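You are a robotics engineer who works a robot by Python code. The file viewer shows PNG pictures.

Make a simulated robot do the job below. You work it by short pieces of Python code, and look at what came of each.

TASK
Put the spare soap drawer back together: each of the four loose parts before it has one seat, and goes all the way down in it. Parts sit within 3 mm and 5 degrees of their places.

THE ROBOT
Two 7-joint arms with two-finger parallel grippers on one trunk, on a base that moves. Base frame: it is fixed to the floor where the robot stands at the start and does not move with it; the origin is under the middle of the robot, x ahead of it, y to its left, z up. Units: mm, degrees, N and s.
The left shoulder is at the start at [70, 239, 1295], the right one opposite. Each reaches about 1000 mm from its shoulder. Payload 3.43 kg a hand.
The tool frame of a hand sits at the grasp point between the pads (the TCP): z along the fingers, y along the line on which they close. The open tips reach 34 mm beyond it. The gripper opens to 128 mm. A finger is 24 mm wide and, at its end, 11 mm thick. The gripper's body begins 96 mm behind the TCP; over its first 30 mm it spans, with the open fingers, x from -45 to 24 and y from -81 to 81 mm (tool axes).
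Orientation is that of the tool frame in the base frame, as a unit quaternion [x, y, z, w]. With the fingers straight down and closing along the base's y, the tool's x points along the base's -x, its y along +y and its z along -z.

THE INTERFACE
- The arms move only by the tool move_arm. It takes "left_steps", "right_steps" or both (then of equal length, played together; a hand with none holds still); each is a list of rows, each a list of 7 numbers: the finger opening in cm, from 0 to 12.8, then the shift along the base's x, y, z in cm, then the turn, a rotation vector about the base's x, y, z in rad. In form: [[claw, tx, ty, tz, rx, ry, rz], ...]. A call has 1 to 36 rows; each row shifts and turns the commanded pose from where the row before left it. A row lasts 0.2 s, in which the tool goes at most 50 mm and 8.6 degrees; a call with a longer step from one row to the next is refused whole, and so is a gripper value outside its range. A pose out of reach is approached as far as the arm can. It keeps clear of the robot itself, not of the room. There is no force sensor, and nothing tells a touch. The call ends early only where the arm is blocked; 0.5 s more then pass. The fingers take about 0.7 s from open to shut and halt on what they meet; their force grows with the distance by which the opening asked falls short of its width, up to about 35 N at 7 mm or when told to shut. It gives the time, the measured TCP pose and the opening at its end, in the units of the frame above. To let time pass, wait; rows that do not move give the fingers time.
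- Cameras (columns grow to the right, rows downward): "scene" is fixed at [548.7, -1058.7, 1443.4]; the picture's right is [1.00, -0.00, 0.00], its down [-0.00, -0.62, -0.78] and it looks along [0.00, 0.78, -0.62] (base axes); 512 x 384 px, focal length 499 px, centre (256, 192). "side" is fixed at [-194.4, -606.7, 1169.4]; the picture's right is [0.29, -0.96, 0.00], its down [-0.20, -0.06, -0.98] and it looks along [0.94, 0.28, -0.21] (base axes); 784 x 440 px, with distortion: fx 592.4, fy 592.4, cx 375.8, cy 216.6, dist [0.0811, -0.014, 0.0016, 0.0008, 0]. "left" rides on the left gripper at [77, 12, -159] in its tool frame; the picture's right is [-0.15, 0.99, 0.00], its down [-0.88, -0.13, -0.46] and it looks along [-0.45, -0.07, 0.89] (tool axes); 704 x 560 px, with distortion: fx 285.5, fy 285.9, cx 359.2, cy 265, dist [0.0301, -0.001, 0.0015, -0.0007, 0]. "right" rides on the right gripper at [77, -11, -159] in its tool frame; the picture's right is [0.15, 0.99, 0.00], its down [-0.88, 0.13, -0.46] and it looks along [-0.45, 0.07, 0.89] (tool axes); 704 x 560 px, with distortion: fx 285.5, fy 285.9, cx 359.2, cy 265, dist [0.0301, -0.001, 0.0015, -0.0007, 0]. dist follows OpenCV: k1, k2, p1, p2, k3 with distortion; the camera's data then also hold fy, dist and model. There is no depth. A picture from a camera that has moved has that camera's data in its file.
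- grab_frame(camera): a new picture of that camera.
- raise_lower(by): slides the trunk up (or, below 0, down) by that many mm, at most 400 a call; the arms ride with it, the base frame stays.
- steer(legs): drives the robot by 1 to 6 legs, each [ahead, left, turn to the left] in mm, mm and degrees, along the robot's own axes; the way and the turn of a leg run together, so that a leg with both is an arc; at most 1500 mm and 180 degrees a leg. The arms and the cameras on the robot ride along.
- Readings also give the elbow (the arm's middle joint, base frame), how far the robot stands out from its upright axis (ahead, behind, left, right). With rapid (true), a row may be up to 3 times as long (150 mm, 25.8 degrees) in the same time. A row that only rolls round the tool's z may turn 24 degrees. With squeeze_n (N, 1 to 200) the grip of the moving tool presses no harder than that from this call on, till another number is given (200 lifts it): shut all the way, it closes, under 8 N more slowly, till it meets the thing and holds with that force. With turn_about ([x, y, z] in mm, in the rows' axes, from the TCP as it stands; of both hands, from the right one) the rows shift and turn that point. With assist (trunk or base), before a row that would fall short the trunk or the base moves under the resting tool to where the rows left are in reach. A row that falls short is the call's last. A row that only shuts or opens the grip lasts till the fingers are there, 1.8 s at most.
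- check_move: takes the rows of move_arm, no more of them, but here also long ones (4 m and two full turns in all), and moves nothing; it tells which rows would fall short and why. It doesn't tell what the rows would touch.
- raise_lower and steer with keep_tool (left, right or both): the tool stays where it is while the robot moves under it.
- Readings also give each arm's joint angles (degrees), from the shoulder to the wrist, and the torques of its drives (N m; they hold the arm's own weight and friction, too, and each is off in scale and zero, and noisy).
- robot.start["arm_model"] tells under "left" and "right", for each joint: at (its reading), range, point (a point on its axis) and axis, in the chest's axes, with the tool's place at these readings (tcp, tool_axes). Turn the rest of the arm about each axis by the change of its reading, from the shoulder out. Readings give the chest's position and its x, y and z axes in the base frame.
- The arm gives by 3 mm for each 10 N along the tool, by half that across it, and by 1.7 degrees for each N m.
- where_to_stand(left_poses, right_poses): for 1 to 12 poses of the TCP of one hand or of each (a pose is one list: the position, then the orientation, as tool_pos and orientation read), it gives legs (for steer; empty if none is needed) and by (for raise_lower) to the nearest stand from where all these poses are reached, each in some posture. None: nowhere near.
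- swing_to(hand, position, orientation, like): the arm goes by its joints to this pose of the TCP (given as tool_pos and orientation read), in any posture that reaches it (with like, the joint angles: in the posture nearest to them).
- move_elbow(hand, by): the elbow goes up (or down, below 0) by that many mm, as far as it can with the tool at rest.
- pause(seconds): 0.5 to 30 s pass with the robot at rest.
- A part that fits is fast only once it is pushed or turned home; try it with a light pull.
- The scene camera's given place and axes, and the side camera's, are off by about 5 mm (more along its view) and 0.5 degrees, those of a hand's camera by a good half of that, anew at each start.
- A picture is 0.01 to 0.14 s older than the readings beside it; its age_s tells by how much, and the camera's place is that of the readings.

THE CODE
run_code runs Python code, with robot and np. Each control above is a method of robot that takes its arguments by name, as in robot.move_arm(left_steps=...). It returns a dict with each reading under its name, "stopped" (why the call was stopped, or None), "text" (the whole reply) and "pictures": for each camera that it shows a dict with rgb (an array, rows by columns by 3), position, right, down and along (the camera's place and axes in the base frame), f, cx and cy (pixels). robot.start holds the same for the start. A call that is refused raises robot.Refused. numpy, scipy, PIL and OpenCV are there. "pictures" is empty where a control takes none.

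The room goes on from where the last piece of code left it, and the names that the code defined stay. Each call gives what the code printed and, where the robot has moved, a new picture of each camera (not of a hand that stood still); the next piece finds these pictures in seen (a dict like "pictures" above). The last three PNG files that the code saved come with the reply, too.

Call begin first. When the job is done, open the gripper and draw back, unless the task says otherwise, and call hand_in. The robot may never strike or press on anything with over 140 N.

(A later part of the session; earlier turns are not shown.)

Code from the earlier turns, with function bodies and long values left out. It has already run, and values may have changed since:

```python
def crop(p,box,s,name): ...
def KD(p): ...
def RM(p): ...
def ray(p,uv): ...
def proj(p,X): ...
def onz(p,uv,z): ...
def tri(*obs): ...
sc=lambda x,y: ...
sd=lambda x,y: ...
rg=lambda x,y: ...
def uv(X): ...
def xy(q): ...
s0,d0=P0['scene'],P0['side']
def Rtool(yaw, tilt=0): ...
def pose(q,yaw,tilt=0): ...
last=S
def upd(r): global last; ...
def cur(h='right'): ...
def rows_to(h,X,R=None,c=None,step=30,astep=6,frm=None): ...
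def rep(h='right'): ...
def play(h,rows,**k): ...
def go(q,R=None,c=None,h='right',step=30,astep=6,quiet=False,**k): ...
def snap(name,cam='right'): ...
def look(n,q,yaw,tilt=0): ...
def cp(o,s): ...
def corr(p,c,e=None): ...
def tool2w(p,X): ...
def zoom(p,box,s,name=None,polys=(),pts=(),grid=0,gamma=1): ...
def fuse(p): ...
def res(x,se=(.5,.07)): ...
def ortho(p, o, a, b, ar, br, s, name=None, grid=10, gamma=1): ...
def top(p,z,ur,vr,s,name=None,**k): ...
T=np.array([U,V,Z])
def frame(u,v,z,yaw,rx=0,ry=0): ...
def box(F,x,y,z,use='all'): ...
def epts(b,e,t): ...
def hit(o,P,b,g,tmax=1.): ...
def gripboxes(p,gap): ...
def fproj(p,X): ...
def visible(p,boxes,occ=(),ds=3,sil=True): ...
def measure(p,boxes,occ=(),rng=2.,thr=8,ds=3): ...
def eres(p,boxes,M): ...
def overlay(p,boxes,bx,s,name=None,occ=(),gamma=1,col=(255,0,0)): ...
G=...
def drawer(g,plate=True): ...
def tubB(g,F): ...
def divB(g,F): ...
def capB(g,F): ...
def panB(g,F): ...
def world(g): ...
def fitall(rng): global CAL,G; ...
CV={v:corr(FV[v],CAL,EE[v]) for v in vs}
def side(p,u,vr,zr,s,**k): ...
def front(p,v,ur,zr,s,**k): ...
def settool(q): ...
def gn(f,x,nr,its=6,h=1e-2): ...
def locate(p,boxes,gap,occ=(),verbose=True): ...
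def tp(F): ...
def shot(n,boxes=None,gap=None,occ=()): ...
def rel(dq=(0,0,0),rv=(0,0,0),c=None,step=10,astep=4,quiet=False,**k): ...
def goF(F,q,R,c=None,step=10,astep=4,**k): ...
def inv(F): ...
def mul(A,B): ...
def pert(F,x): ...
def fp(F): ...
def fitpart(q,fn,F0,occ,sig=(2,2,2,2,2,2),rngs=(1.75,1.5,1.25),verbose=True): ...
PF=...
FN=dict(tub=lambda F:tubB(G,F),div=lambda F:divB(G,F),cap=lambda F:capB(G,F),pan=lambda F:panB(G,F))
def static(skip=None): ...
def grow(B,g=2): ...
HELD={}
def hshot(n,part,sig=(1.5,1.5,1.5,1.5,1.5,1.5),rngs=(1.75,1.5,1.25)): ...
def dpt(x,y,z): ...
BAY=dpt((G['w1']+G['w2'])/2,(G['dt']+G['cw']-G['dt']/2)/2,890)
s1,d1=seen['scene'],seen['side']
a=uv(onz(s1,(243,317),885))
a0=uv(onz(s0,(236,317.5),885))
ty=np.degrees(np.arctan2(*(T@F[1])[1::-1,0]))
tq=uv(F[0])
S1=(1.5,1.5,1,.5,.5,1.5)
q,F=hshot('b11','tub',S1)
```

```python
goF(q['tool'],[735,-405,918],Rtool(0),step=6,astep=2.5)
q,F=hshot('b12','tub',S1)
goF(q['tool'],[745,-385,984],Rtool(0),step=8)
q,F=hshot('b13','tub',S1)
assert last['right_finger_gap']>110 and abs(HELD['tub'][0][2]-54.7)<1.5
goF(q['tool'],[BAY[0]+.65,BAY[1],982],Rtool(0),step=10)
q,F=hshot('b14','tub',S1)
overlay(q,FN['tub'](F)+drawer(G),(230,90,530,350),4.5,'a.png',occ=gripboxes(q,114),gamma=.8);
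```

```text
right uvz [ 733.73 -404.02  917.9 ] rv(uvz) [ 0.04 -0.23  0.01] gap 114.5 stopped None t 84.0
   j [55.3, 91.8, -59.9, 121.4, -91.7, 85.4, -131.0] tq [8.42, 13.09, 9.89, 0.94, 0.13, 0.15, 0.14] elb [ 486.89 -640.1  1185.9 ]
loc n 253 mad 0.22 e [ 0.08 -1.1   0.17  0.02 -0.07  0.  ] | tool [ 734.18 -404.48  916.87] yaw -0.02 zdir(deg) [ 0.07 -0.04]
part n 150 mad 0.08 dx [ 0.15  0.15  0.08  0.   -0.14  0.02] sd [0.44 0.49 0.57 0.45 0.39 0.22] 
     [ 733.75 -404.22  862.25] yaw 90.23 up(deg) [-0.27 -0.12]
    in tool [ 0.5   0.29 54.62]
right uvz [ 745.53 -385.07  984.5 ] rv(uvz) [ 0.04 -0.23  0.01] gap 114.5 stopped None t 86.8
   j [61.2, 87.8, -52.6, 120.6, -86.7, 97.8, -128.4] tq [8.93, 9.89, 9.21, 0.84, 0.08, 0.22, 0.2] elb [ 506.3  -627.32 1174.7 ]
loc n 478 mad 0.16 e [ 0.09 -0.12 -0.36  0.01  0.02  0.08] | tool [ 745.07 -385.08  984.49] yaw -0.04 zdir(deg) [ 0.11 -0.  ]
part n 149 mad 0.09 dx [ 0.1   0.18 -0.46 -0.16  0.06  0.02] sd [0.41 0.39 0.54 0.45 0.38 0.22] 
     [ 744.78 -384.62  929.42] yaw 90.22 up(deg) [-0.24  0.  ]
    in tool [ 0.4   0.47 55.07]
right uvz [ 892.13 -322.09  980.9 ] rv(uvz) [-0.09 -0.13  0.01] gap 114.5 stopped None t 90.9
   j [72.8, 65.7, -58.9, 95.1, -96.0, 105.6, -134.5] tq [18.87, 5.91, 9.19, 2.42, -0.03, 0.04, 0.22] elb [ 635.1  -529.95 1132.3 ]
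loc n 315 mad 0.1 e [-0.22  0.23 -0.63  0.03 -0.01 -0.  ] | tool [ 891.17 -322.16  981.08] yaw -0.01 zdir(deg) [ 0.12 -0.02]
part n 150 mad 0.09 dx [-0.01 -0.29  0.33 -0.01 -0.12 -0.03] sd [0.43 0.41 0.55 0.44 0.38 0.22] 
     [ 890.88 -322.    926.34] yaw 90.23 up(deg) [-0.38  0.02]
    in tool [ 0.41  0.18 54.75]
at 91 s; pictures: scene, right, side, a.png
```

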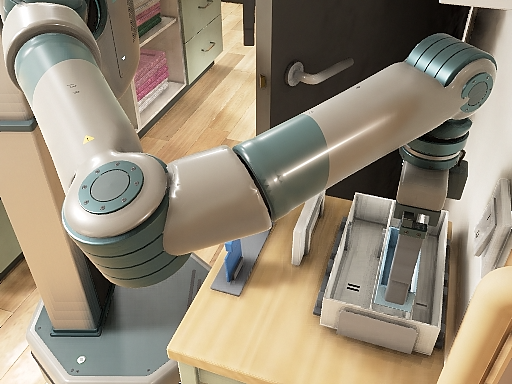

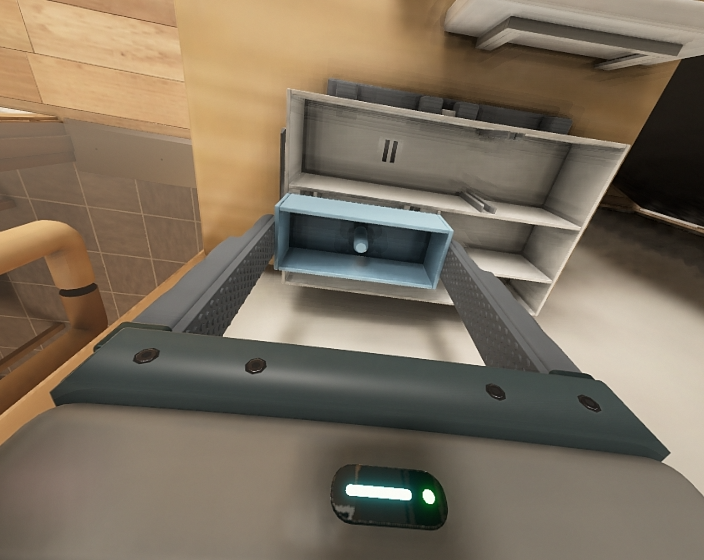

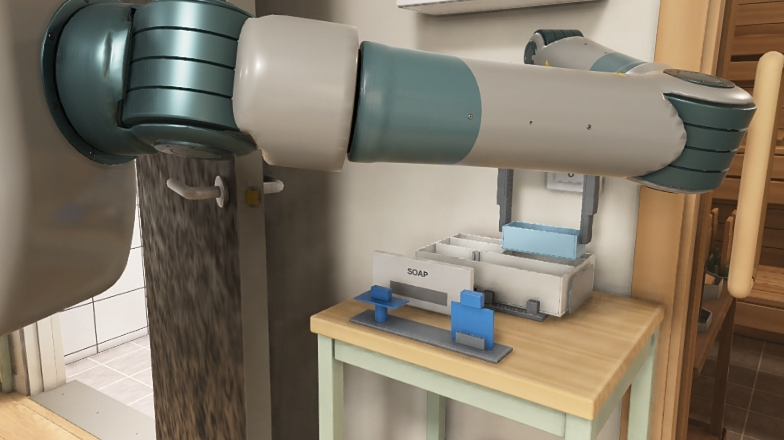

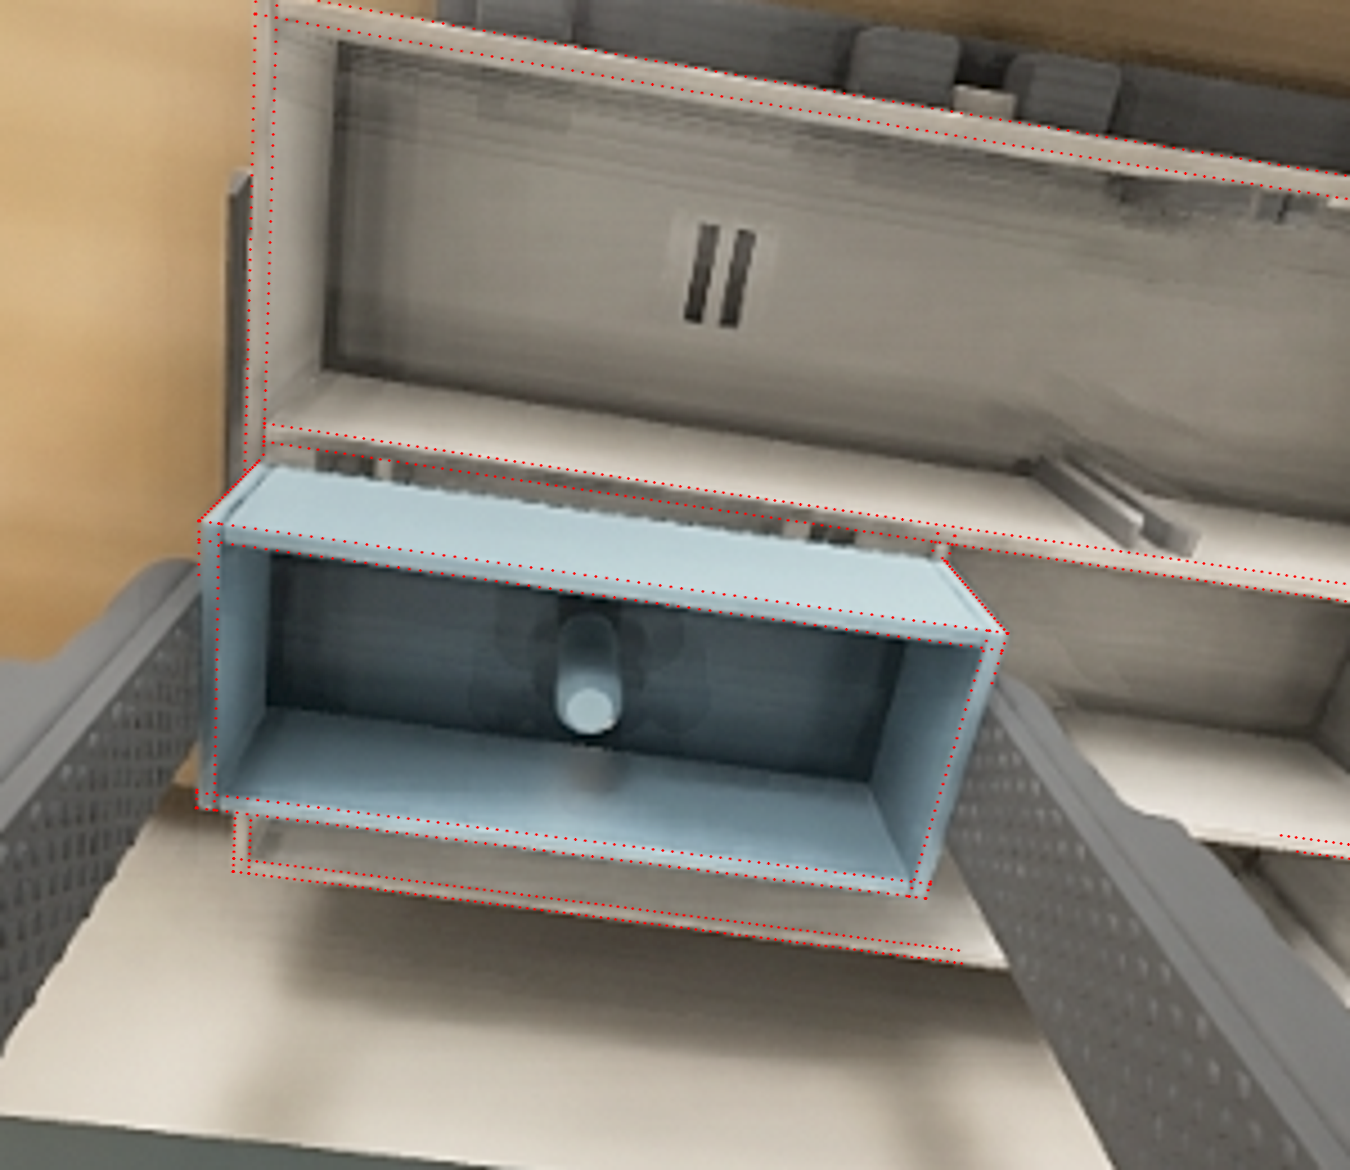

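```python
rel([0.1,-0.3,-5],[0,0,-.3],step=2.5)
q,F=hshot('b15','tub',S1)
e=BAY-uv(F[0]);print('err',e)
rel([np.clip(e[0],-1,1)*.7,np.clip(e[1],-1,1)*.7,-1],step=2)
rel([0,0,-6],step=1.5)
q,F=hshot('b16','tub',S1)
overlay(q,FN['tub'](F)+drawer(G),(230,90,530,350),4.5,'a.png',occ=gripboxes(q,114),gamma=.8);
```

```text
right uvz [ 890.65 -323.33  976.5 ] rv(uvz) [ 0.04 -0.23  0.01] gap 114.5 stopped None t 92.3
   j [72.3, 65.8, -59.0, 95.1, -96.3, 105.0, -134.6] tq [17.78, 6.71, 9.46, 2.67, -0.08, 0.09, 0.18] elb [ 634.62 -532.55 1130.1 ]
loc n 290 mad 0.08 e [ 0.72 -0.19 -0.03  0.03  0.05  0.01] | tool [ 891.37 -322.81  976.28] yaw -0.03 zdir(deg) [0.14 0.  ]
part n 150 mad 0.09 dx [ 0.1   0.16 -0.08 -0.04 -0.08 -0.02] sd [0.4  0.37 0.51 0.44 0.37 0.22] 
     [ 891.2  -322.47  921.45] yaw 90.19 up(deg) [-0.48  0.04]
    in tool [ 0.3   0.34 54.82]
err [ -0.21   0.14 -31.45]
right uvz [ 890.65 -323.33  976.3 ] rv(uvz) [ 0.04 -0.23  0.01] gap 114.5 stopped None t 93.0
   j [72.3, 65.9, -59.0, 95.1, -96.3, 105.0, -134.6] tq [18.06, 6.05, 9.12, 2.27, -0.02, 0.02, 0.16] elb [ 634.62 -532.55 1130.1 ]
right uvz [ 890.93 -322.6   969.3 ] rv(uvz) [ 0.04 -0.23  0.01] gap 114.5 stopped None t 94.2
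   j [71.6, 66.0, -59.2, 95.2, -96.5, 104.2, -134.7] tq [17.61, 6.92, 9.13, 2.49, 0.07, -0.02, 0.25] elb [ 633.9  -533.22 1127.9 ]
loc n 289 mad 0.08 e [ 0.25 -0.7  -0.18  0.03 -0.02  0.01] | tool [ 890.97 -323.09  969.47] yaw -0.04 zdir(deg) [ 0.16 -0.09]
part n 150 mad 0.09 dx [-0.01 -0.19  0.03  0.01 -0.02 -0.01] sd [0.44 0.43 0.56 0.44 0.39 0.22] 
     [ 890.8  -323.03  914.67] yaw 90.17 up(deg) [-0.52  0.13]
    in tool [ 0.32  0.15 54.8 ]
at 95 s; pictures: scene, right, side, a.png
```

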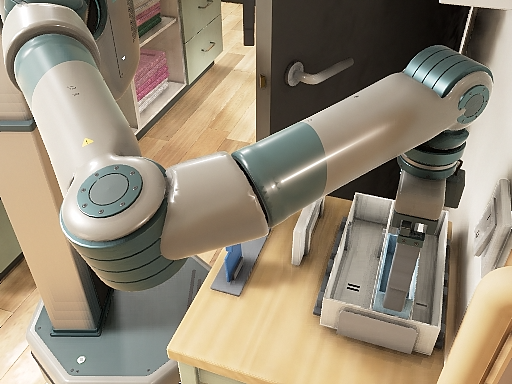

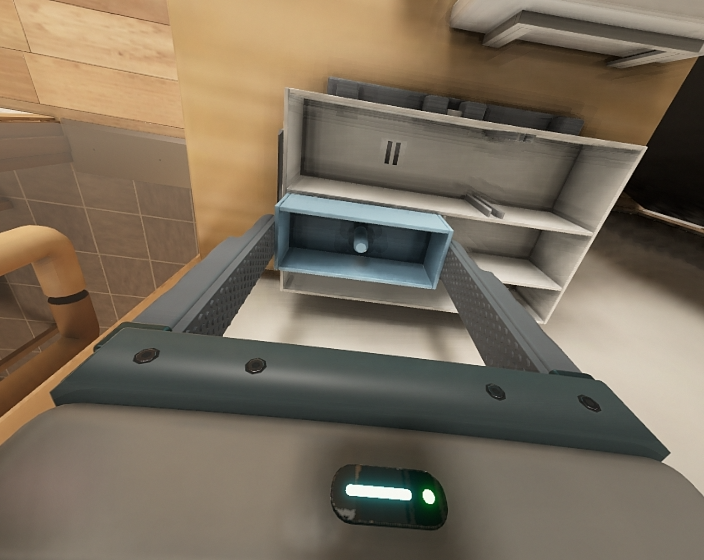

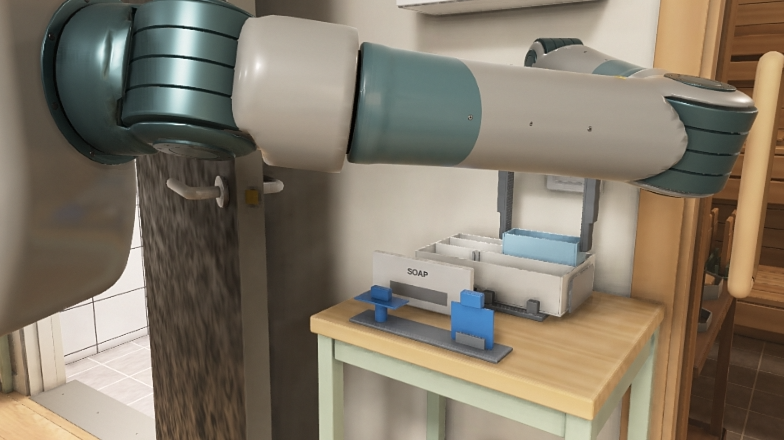

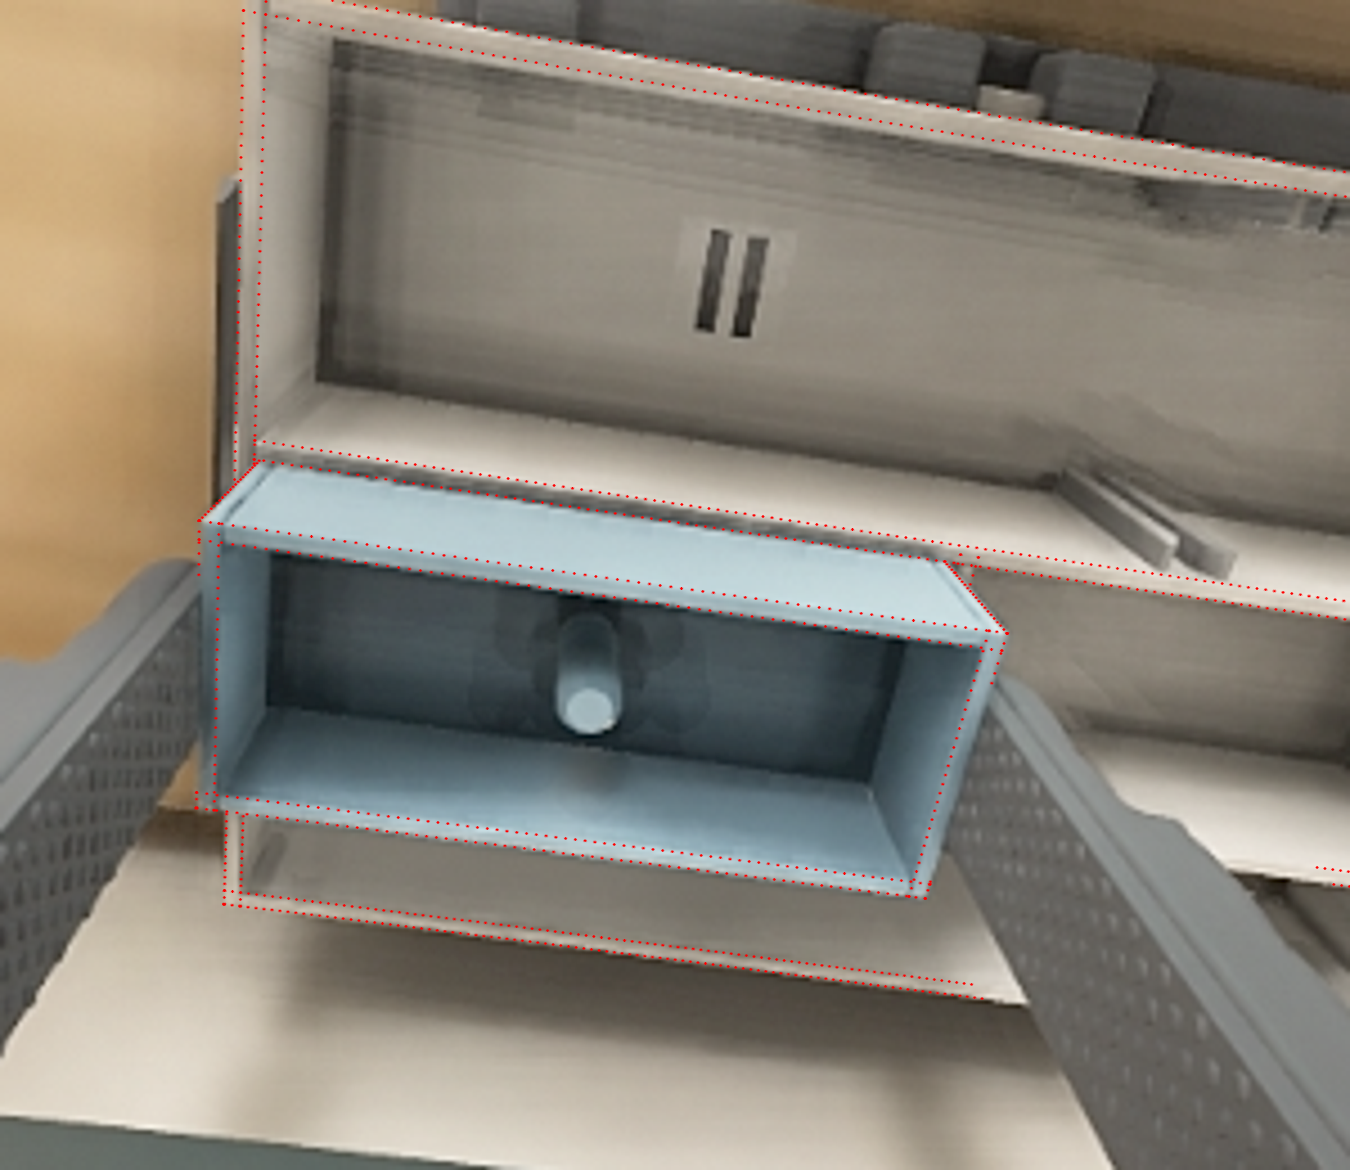

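```python
rel([0.1,0.6,-8],step=2)
q,F=hshot('b17','tub',S1)
e=BAY-uv(F[0]);print('err',e)
rel([np.clip(e[0],-1,1)*.7,np.clip(e[1],-1,1)*.7,953.8-uv(q['tool'][0])[2]],step=1.5)
q,F=hshot('b18','tub',S1)
p=robot.grab_frame(camera='side')['pictures']['side'];crop(p,(480,190,620,290),8,'a.png')
```

```text
right uvz [ 891.78 -321.68  960.5 ] rv(uvz) [-0.09 -0.13  0.01] gap 114.5 stopped None t 96.1
   j [70.8, 66.0, -59.4, 95.2, -96.9, 103.3, -134.7] tq [17.97, 6.94, 9.78, 2.47, -0.07, 0.03, 0.22] elb [ 632.21 -532.   1126.  ]
loc n 283 mad 0.09 e [-0.39 -0.91 -0.38  0.08 -0.03  0.03] | tool [ 891.67 -322.31  960.96] yaw -0.04 zdir(deg) [ 0.15 -0.09]
part n 150 mad 0.09 dx [ 0.12  0.24 -0.14 -0.04 -0.07 -0.01] sd [0.39 0.34 0.49 0.44 0.36 0.22] 
     [ 891.62 -322.01  906.02] yaw 90.16 up(deg) [-0.58  0.17]
    in tool [ 0.2   0.39 54.94]
err [ -0.63  -0.31 -16.02]
right uvz [ 891.37 -322.66  954.  ] rv(uvz) [ 0.04 -0.23  0.01] gap 114.5 stopped None t 98.0
   j [70.1, 66.1, -59.6, 95.3, -97.2, 102.5, -134.8] tq [17.3, 7.22, 9.59, 1.99, 0.04, 0.1, 0.17] elb [ 628.55 -533.67 1124.3 ]
loc n 284 mad 0.08 e [-0.15  0.04  0.05  0.01  0.    0.  ] | tool [ 891.4  -322.88  954.08] yaw -0.04 zdir(deg) [ 0.17 -0.02]
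part n 150 mad 0.09 dx [ 0.03 -0.04 -0.01 -0.01 -0.04 -0.01] sd [0.39 0.34 0.48 0.44 0.36 0.22] 
     [ 891.4  -322.55  899.13] yaw 90.15 up(deg) [-0.64  0.11]
    in tool [ 0.17  0.35 54.95]
at 98 s; pictures: scene, right, side, a.png
```

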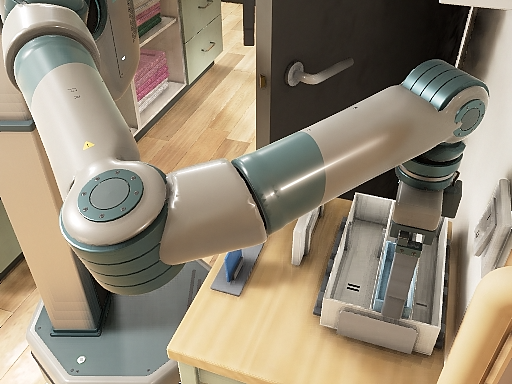

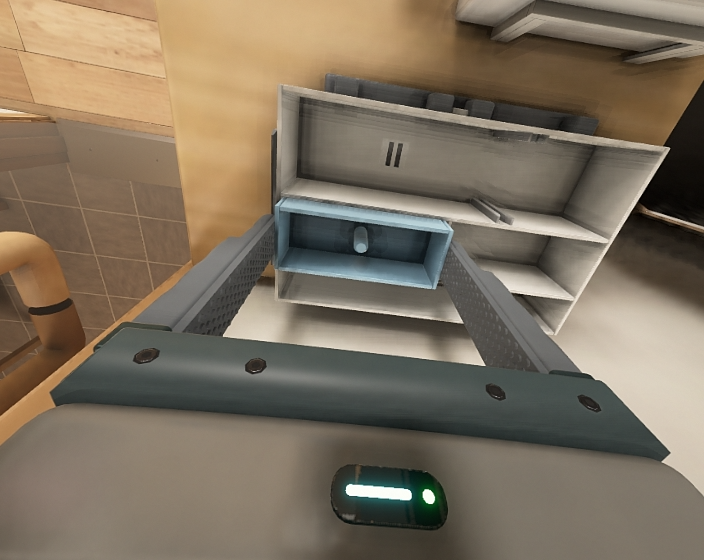

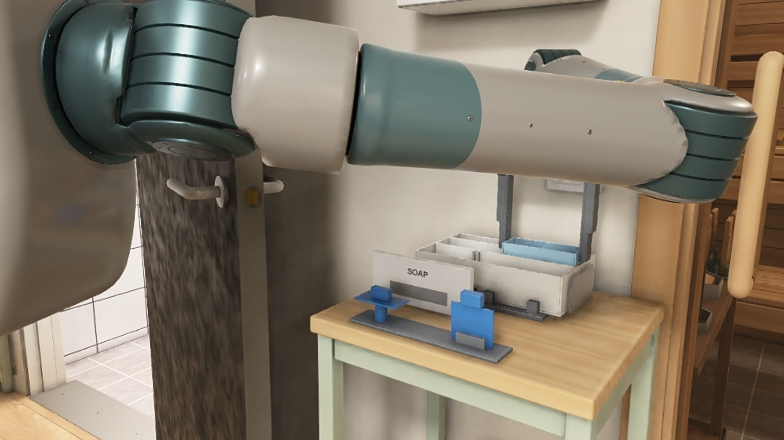

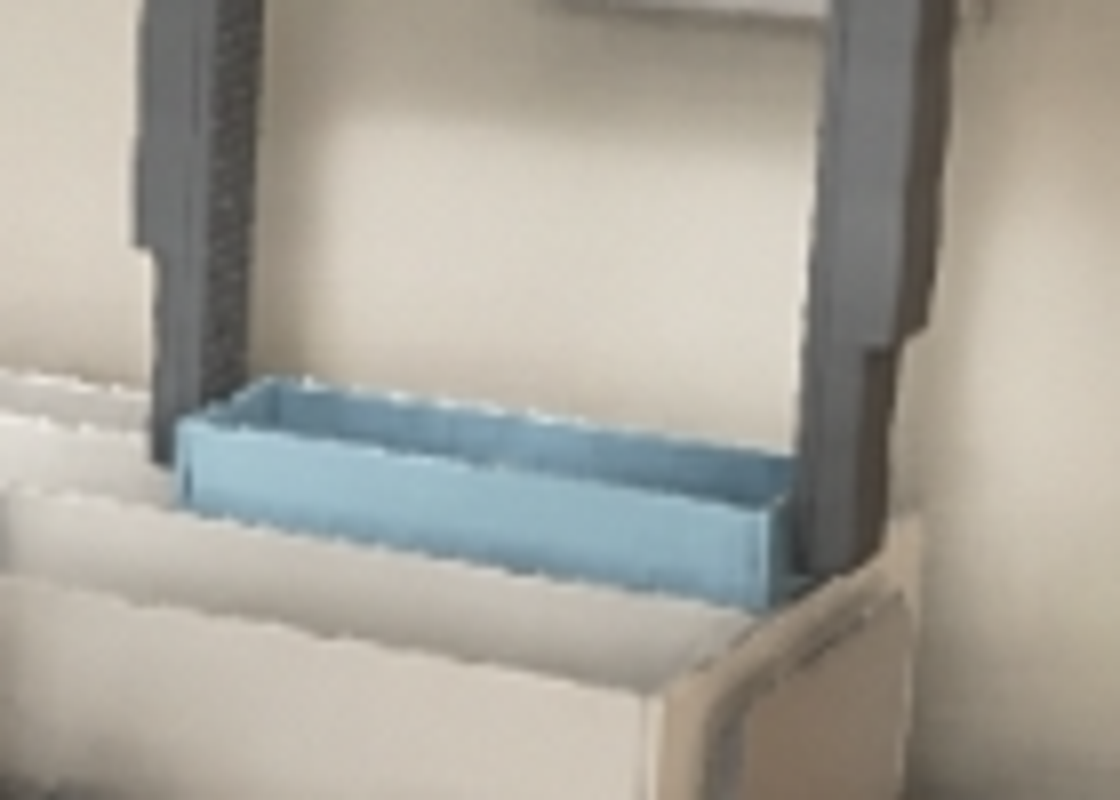

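```python
rel(c=11.6); rel(c=12.8)
rel([0,0,30],step=6)
F0=frame(BAY[0],BAY[1],890,89.92)
q=shot('b19',static('tub'),occ=grow(FN['tub'](F0),4))
F=fitpart(q,FN['tub'],F0,gripboxes(q,128)+static('tub'),sig=(1,1,3,1,1,1));PF['tub']=F
overlay(q,FN['tub'](F)+drawer(G),(230,90,530,350),4.5,'a.png',occ=gripboxes(q,128),gamma=.8);
p=robot.grab_frame(camera='side')['pictures']['side'];crop(p,(480,190,620,290),8,'b.png')
```

```text
right uvz [ 891.47 -322.63  953.5 ] rv(uvz) [ 0.    0.   -0.33] gap 116.0 stopped None t 99.3
   j [70.1, 66.0, -59.6, 95.2, -97.1, 102.5, -134.4] tq [17.82, 6.75, 9.57, 2.3, 0.05, 0.14, 0.15] elb [ 628.55 -533.67 1124.3 ]
right uvz [ 891.5  -322.41  954.2 ] rv(uvz) [-0.02  0.11 -0.33] gap 128.0 stopped None t 99.9
   j [70.1, 66.0, -59.6, 95.1, -97.1, 102.6, -134.4] tq [18.3, 6.48, 9.63, 2.44, 0.1, 0.15, 0.19] elb [ 633.1  -529.05 1121.1 ]
right uvz [ 892.26 -322.15  982.5 ] rv(uvz) [-0.02  0.11 -0.33] gap 128.0 stopped None t 101.4
   j [72.9, 65.6, -58.6, 94.8, -95.9, 106.0, -134.2] tq [18.7, 5.41, 9.34, 1.97, 0.14, 0.28, 0.13] elb [ 635.43 -531.21 1132.  ]
loc n 300 mad 0.11 e [-0.36  0.13  0.47  0.01  0.03  0.01] | tool [ 891.39 -322.11  983.62] yaw -0.39 zdir(deg) [-0.1   0.01]
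part n 190 mad 0.11 dx [ 0.1  -0.02  2.08 -0.12  0.17  0.09] sd [0.45 0.33 0.56 0.7  0.5  0.27] 
     [ 891.09 -322.35  892.08] yaw 90.01 up(deg) [0.17 0.12]
at 102 s; pictures: scene, right, side, a.png, b.png
```

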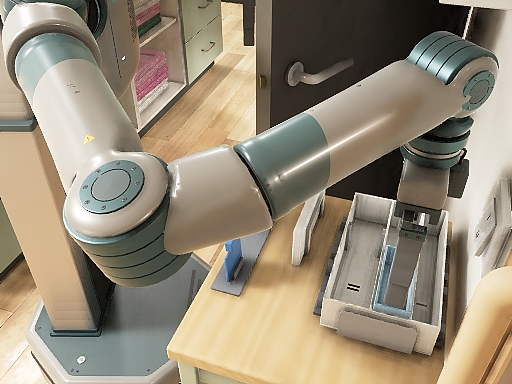

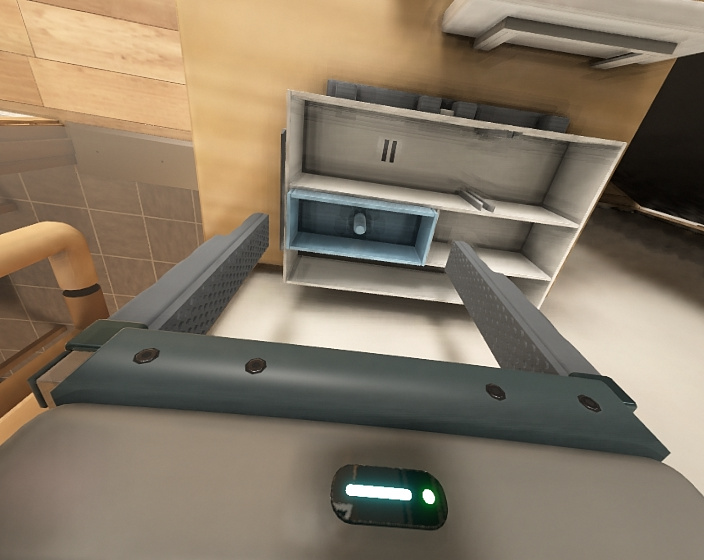

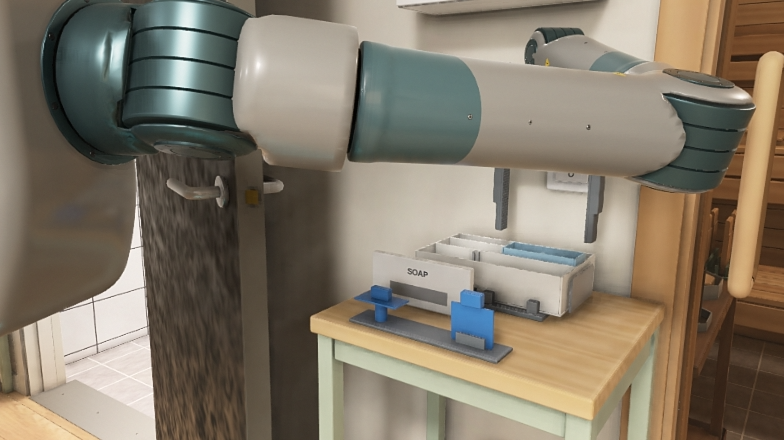

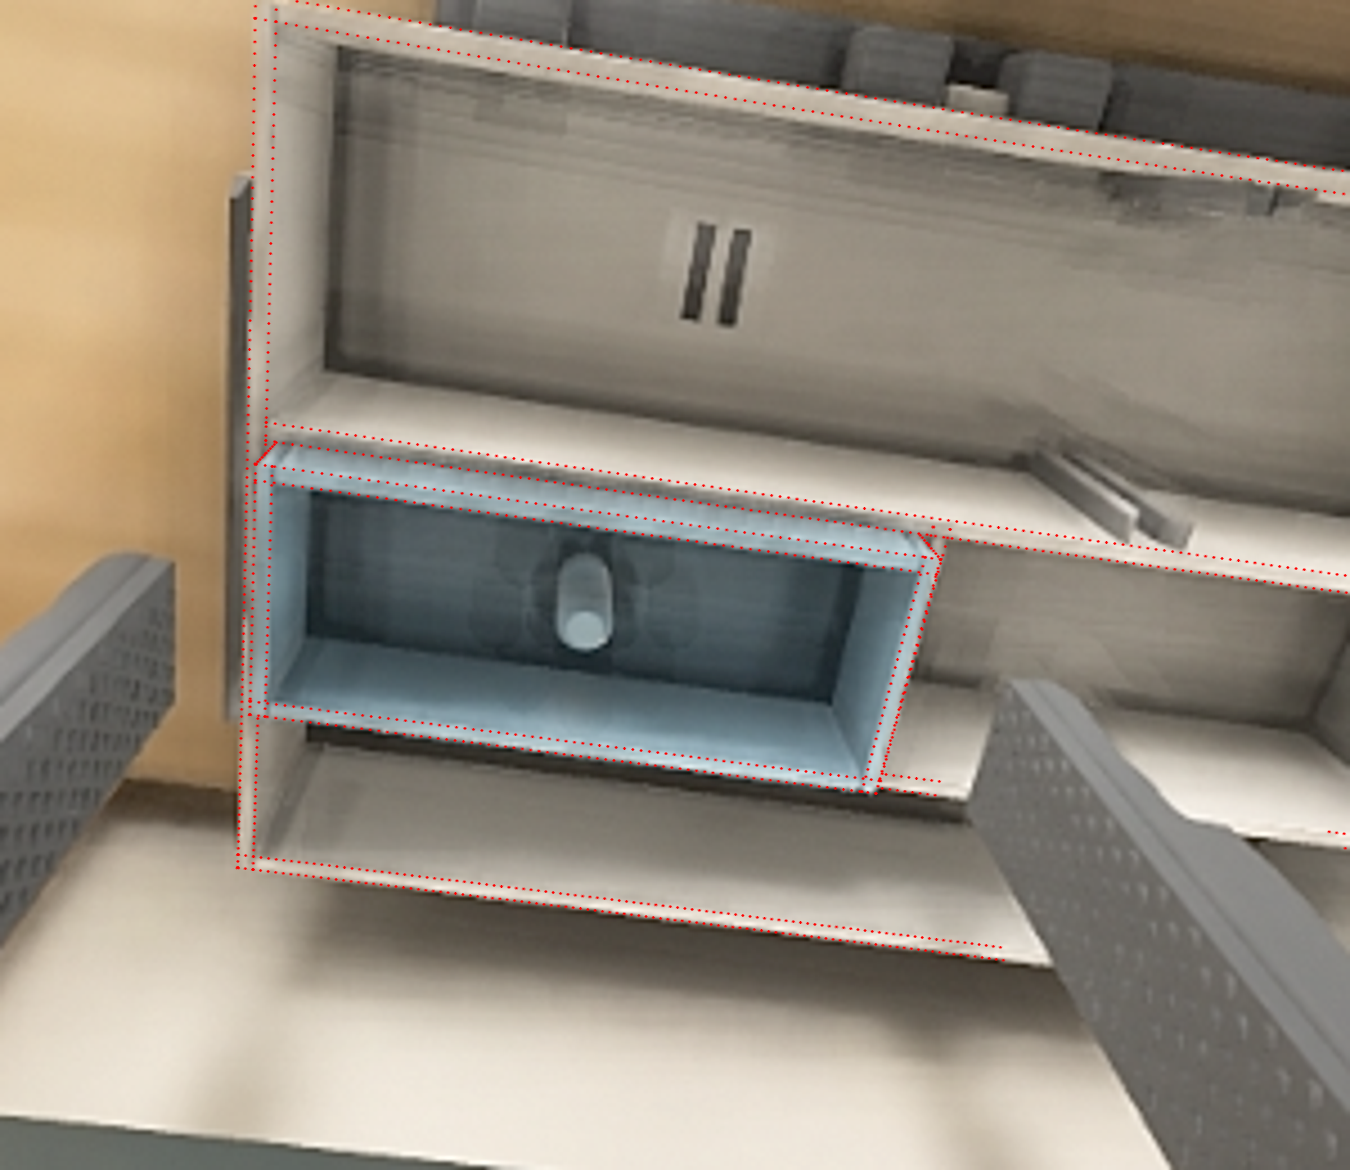

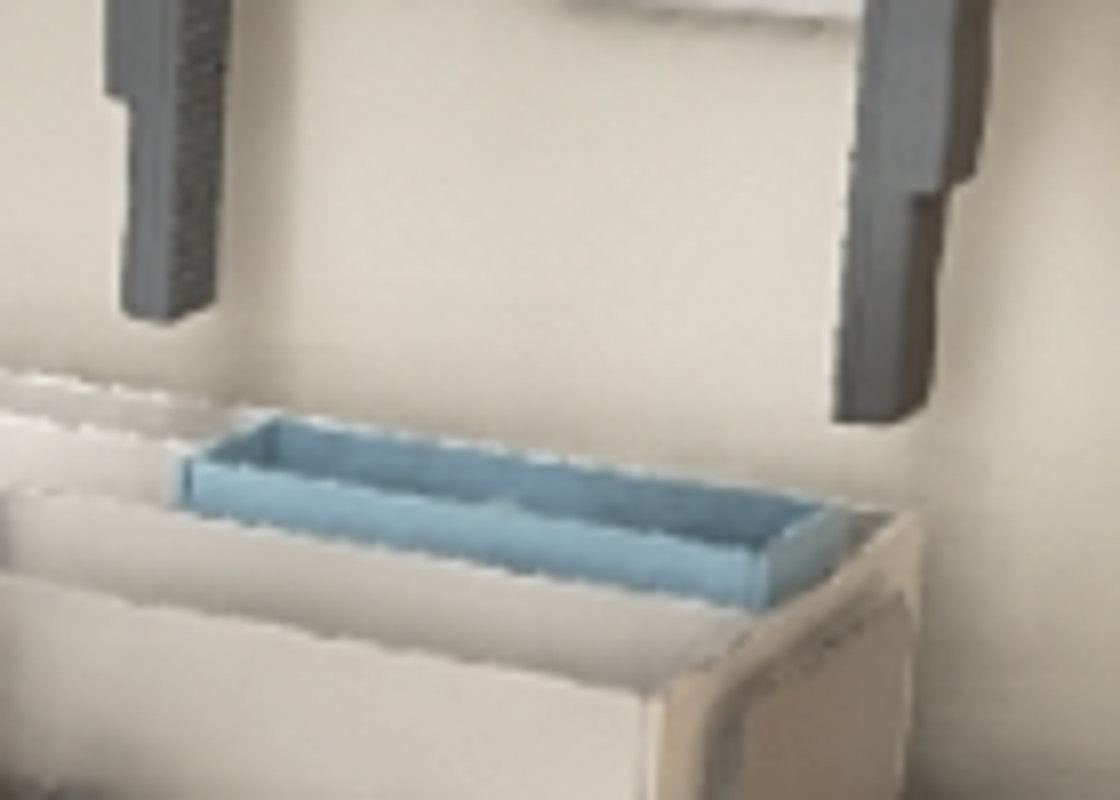

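```python
def tq(n=6):
    return np.mean([upd(robot.pause(seconds=0.5))['right_joint torques'] for _ in range(n)],0)
def probe(n,skip,gap=None,occ=()):
    t=tq(4);p=snap(n);q=locate(p,static(skip),last['right_finger_gap'],occ,verbose=False);CV[n]=q
    print(n,'tool',*tp(q['tool']),'read z',last['right_tool_pos'][2],'tq',t);return q
goF(q['tool'],[891,-322.3,968],Rtool(0),c=10.4,step=4)
oc=grow(FN['tub'](F),4)
q=probe('p0','tub',occ=oc)
for i in range(4):
    rel([0,0,-2],quiet=True);q=probe('p%d'%(i+1),'tub',occ=oc)
    fitpart(q,FN['tub'],F,gripboxes(q,104)+static('tub'),sig=(.5,.5,3,.3,.3,.3))
```

```text
right uvz [ 891.57 -323.86  967.4 ] rv(uvz) [ 0.26 -0.19  0.14] gap 103.8 stopped None t 103.2
   j [71.2, 66.1, -58.9, 95.3, -96.5, 103.9, -134.8] tq [17.22, 6.54, 9.39, 2.84, 0.16, 0.04, 0.19] elb [ 633.8  -533.57 1128.2 ]
p0 tool [ 890.47 -322.53  968.32] yaw 0.09 zdir(deg) [0.27 0.24] read z 967.7 tq [17.75  6.26  9.4   2.47  0.04  0.1   0.18]
p1 tool [ 890.62 -322.52  966.37] yaw 0.09 zdir(deg) [0.26 0.23] read z 965.5 tq [17.63  6.49  9.29  2.33  0.05  0.13  0.18]
part n 147 mad 0.1 dx [ 0.   -0.06 -0.13  0.02 -0.03  0.  ] sd [0.32 0.42 0.58 0.27 0.25 0.15] 
     [ 891.09 -322.4   891.95] yaw 90.02 up(deg) [0.14 0.1 ]
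p2 tool [ 890.88 -323.17  964.21] yaw 0.07 zdir(deg) [0.26 0.2 ] read z 964.8 tq [17.64  6.8   9.04  2.33  0.06  0.13  0.18]
part n 150 mad 0.08 dx [ 0.02 -0.13 -0.15  0.01 -0.04 -0.01] sd [0.31 0.37 0.55 0.27 0.25 0.15] 
     [ 891.11 -322.47  891.93] yaw 90.01 up(deg) [0.13 0.11]
p3 tool [ 890.84 -322.98  962.42] yaw 0.08 zdir(deg) [0.26 0.25] read z 962.0 tq [17.8   6.54  9.44  2.41  0.05  0.09  0.17]
part n 148 mad 0.09 dx [-0.01 -0.25 -0.23  0.04 -0.03  0.02] sd [0.31 0.38 0.55 0.27 0.25 0.15] 
     [ 891.08 -322.6   891.85] yaw 90.03 up(deg) [0.13 0.08]
p4 tool [ 890.79 -322.81  960.33] yaw 0.09 zdir(deg) [0.28 0.19] read z 961.4 tq [17.55  6.63  9.2   2.45  0.07  0.14  0.16]
part n 149 mad 0.12 dx [ 0.   -0.18 -0.34  0.06 -0.02 -0.03] sd [0.32 0.4  0.56 0.27 0.25 0.15] 
     [ 891.09 -322.53  891.74] yaw 89.99 up(deg) [0.15 0.07]
at 116 s; pictures: scene, right, side
```

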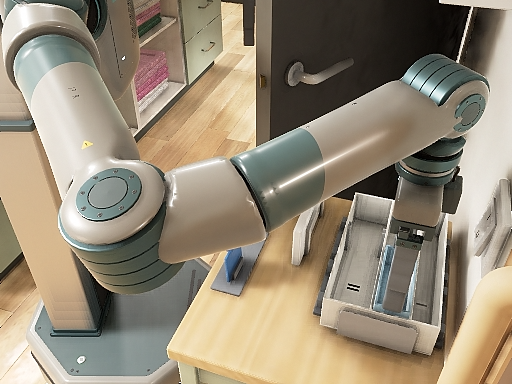

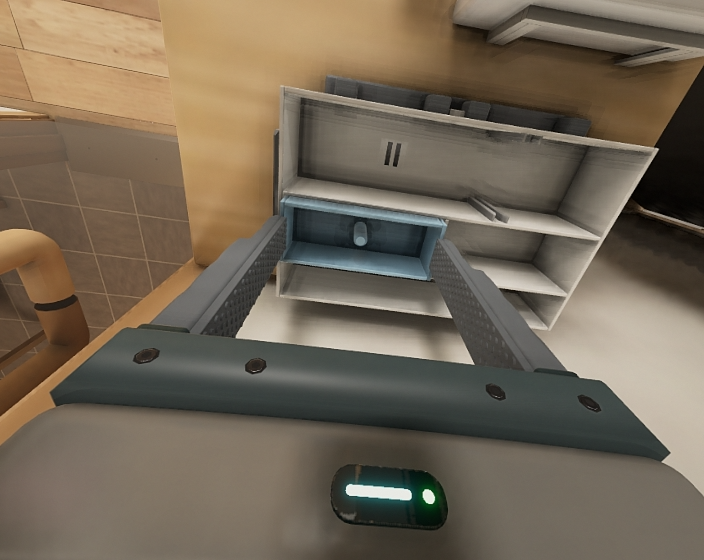

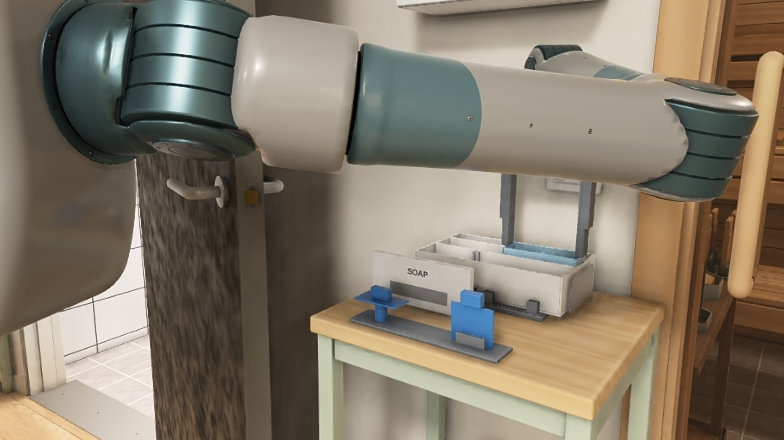

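```python
for i in range(4):
    rel([0,0,-1.5],quiet=True);q=probe('p%d'%(i+5),'tub',occ=oc)
    fitpart(q,FN['tub'],F,gripboxes(q,104)+static('tub'),sig=(.5,.5,3,.3,.3,.3))
    if last['right_joint torques'][0]<12.5: break
p=robot.grab_frame(camera='side')['pictures']['side'];crop(p,(480,190,620,290),8,'b.png')
```

```text
p5 tool [ 890.75 -322.54  960.12] yaw 0.10 zdir(deg) [ 0.24 -0.02] read z 961.2 tq [16.55  5.89  8.2   2.76  0.21  0.06  0.18]
part n 149 mad 0.1 dx [-0.03 -0.06 -0.31  0.03 -0.05 -0.01] sd [0.32 0.4  0.55 0.27 0.25 0.15] 
     [ 891.06 -322.41  891.77] yaw 90.01 up(deg) [0.12 0.09]
p6 tool [ 890.71 -322.45  960.07] yaw 0.09 zdir(deg) [ 0.26 -0.02] read z 961.1 tq [15.55  5.64  7.66  2.53  0.25 -0.01  0.19]
part n 149 mad 0.11 dx [-0.04 -0.03 -0.38  0.03 -0.05 -0.02] sd [0.32 0.39 0.55 0.27 0.25 0.15] 
     [ 891.06 -322.38  891.7 ] yaw 89.99 up(deg) [0.11 0.1 ]
p7 tool [ 890.67 -322.27  959.99] yaw 0.07 zdir(deg) [ 0.3  -0.03] read z 959.8 tq [13.7   4.81  6.07  2.23  0.3  -0.11  0.23]
part n 149 mad 0.1 dx [-0.13 -0.26 -0.26  0.07 -0.02 -0.01] sd [0.31 0.36 0.54 0.27 0.25 0.15] 
     [ 890.97 -322.6   891.82] yaw 90.00 up(deg) [0.15 0.05]
p8 tool [ 890.72 -322.27  959.98] yaw 0.09 zdir(deg) [ 0.3  -0.02] read z 959.7 tq [13.    5.4   5.73  1.74 -0.02 -0.04  0.16]
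part n 149 mad 0.1 dx [-0.09 -0.23 -0.29  0.07 -0.   -0.01] sd [0.31 0.37 0.54 0.27 0.25 0.15] 
     [ 891.01 -322.58  891.79] yaw 90.00 up(deg) [0.16 0.05]
at 125 s; pictures: scene, side, b.png
```

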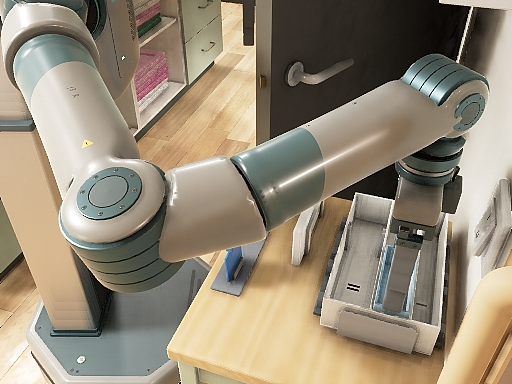

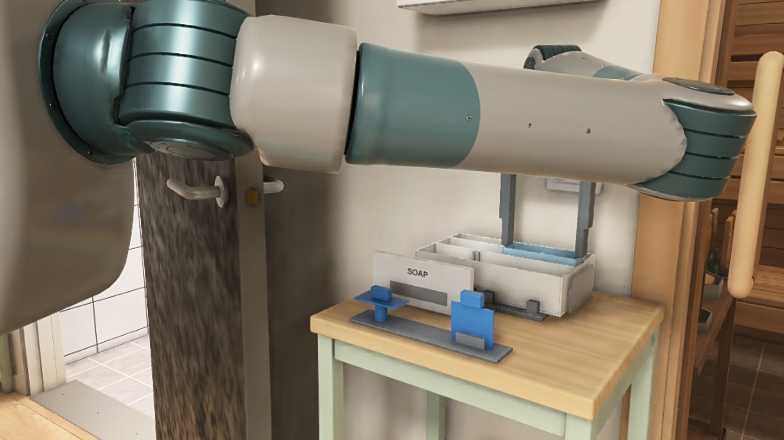

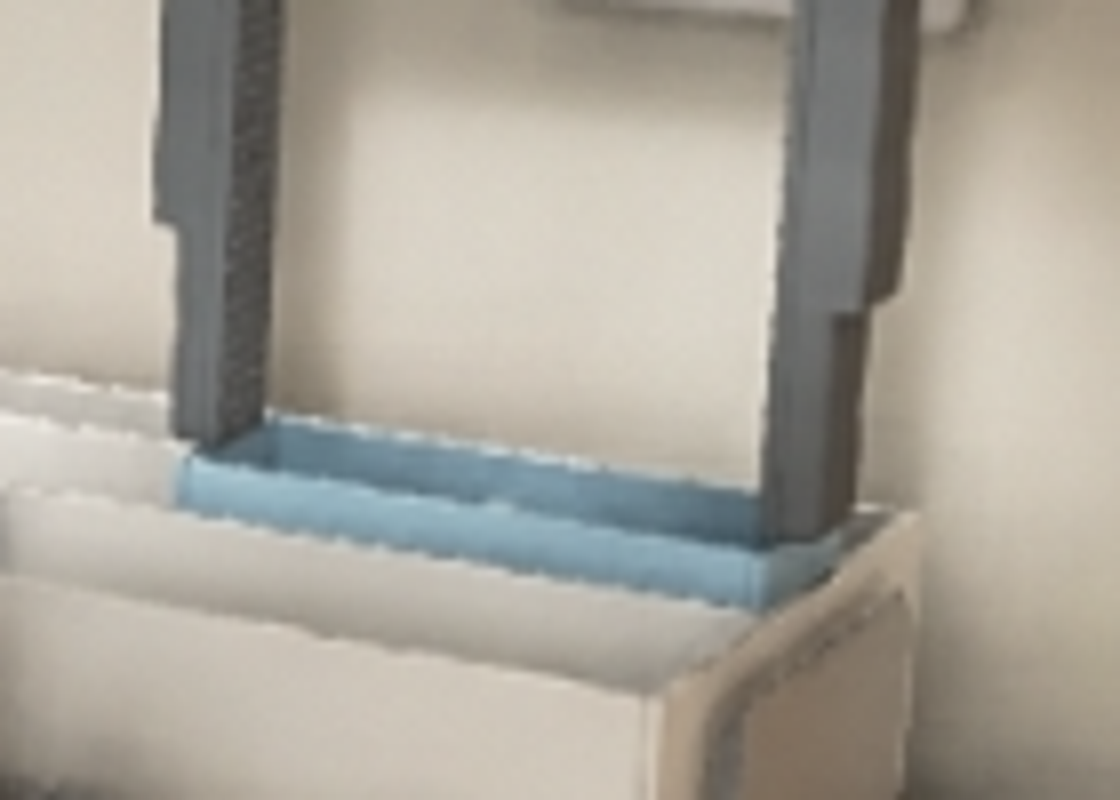

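```python
TIP=31.1
rel([0,0,15],step=5); q=shot('c0')  if False else shot('c0',static())
o,d=ray(d0,(545,26));o=uv(o);d=uv(d);print('wrist top at TCP 986:',o+d*(880-o[0])/d[0])
goF(q['tool'],[860,-322,988],Rtool(0),step=10,c=6.0)
go([653.3,-183.5,985],Rtool(0),step=20)
go([653.3,-183.5,950],Rtool(0),step=10)
q=shot('c1',static())
F=fitpart(q,FN['cap'],PF['cap'],gripboxes(q,60)+static('cap'),sig=(2,2,.3,.1,.1,2))
overlay(q,FN['cap'](F),(260,150,480,300),6,'a.png',occ=gripboxes(q,60),gamma=.8);
```

```text
right uvz [ 890.58 -322.51  970.5 ] rv(uvz) [ 0.17 -0.32  0.03] gap 103.8 stopped None t 126.4
   j [71.3, 66.0, -58.8, 95.3, -96.6, 104.2, -134.8] tq [18.12, 6.16, 9.26, 2.25, 0.13, 0.21, 0.12] elb [ 633.85 -535.88 1125.  ]
loc n 409 mad 0.1 e [ 0.49 -0.26 -0.36  0.03  0.02  0.02] | tool [ 891.26 -322.76  969.66] yaw 0.09 zdir(deg) [0.24 0.05]
wrist top at TCP 986: [ 880.   -313.43 1253.49]
right uvz [ 859.62 -321.91  987.8 ] rv(uvz) [-0.13  0.09  0.14] gap 59.6 stopped None t 128.2
   j [71.7, 68.6, -57.6, 101.5, -93.7, 106.2, -130.6] tq [17.02, 6.38, 9.04, 2.17, 0.19, 0.14, 0.18] elb [ 621.12 -549.01 1136.3 ]
right uvz [ 652.79 -183.97  985.9 ] rv(uvz) [ 0.23  0.04 -0.1 ] gap 59.6 stopped None t 131.5
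   j [75.6, 62.4, -62.4, 140.6, -82.9, 104.3, -83.5] tq [15.17, 3.9, 7.19, 0.54, 0.01, 0.22, 0.23] elb [ 655.02 -514.36 1137.4 ]
right uvz [ 653.09 -183.02  949.5 ] rv(uvz) [ 0.23  0.04 -0.1 ] gap 59.6 stopped None t 132.7
   j [70.8, 62.8, -64.3, 141.1, -89.1, 101.9, -84.6] tq [13.95, 5.14, 7.32, 1.99, -0.04, 0.02, 0.13] elb [ 645.14 -519.43 1117.8 ]
loc n 175 mad 0.25 e [ 0.38  0.17  0.13  0.   -0.03  0.01] | tool [ 653.32 -182.51  950.07] yaw -0.11 zdir(deg) [-0.09  0.2 ]
part n 171 mad 0.11 dx [-0.32 -0.13  0.01  0.    0.01 -0.25] sd [0.16 0.18 0.29 0.1  0.1  0.35] 
     [ 652.95 -183.67  856.01] yaw -0.22 up(deg) [ 0.01 -0.  ]
at 133 s; pictures: scene, right, side, a.png
```

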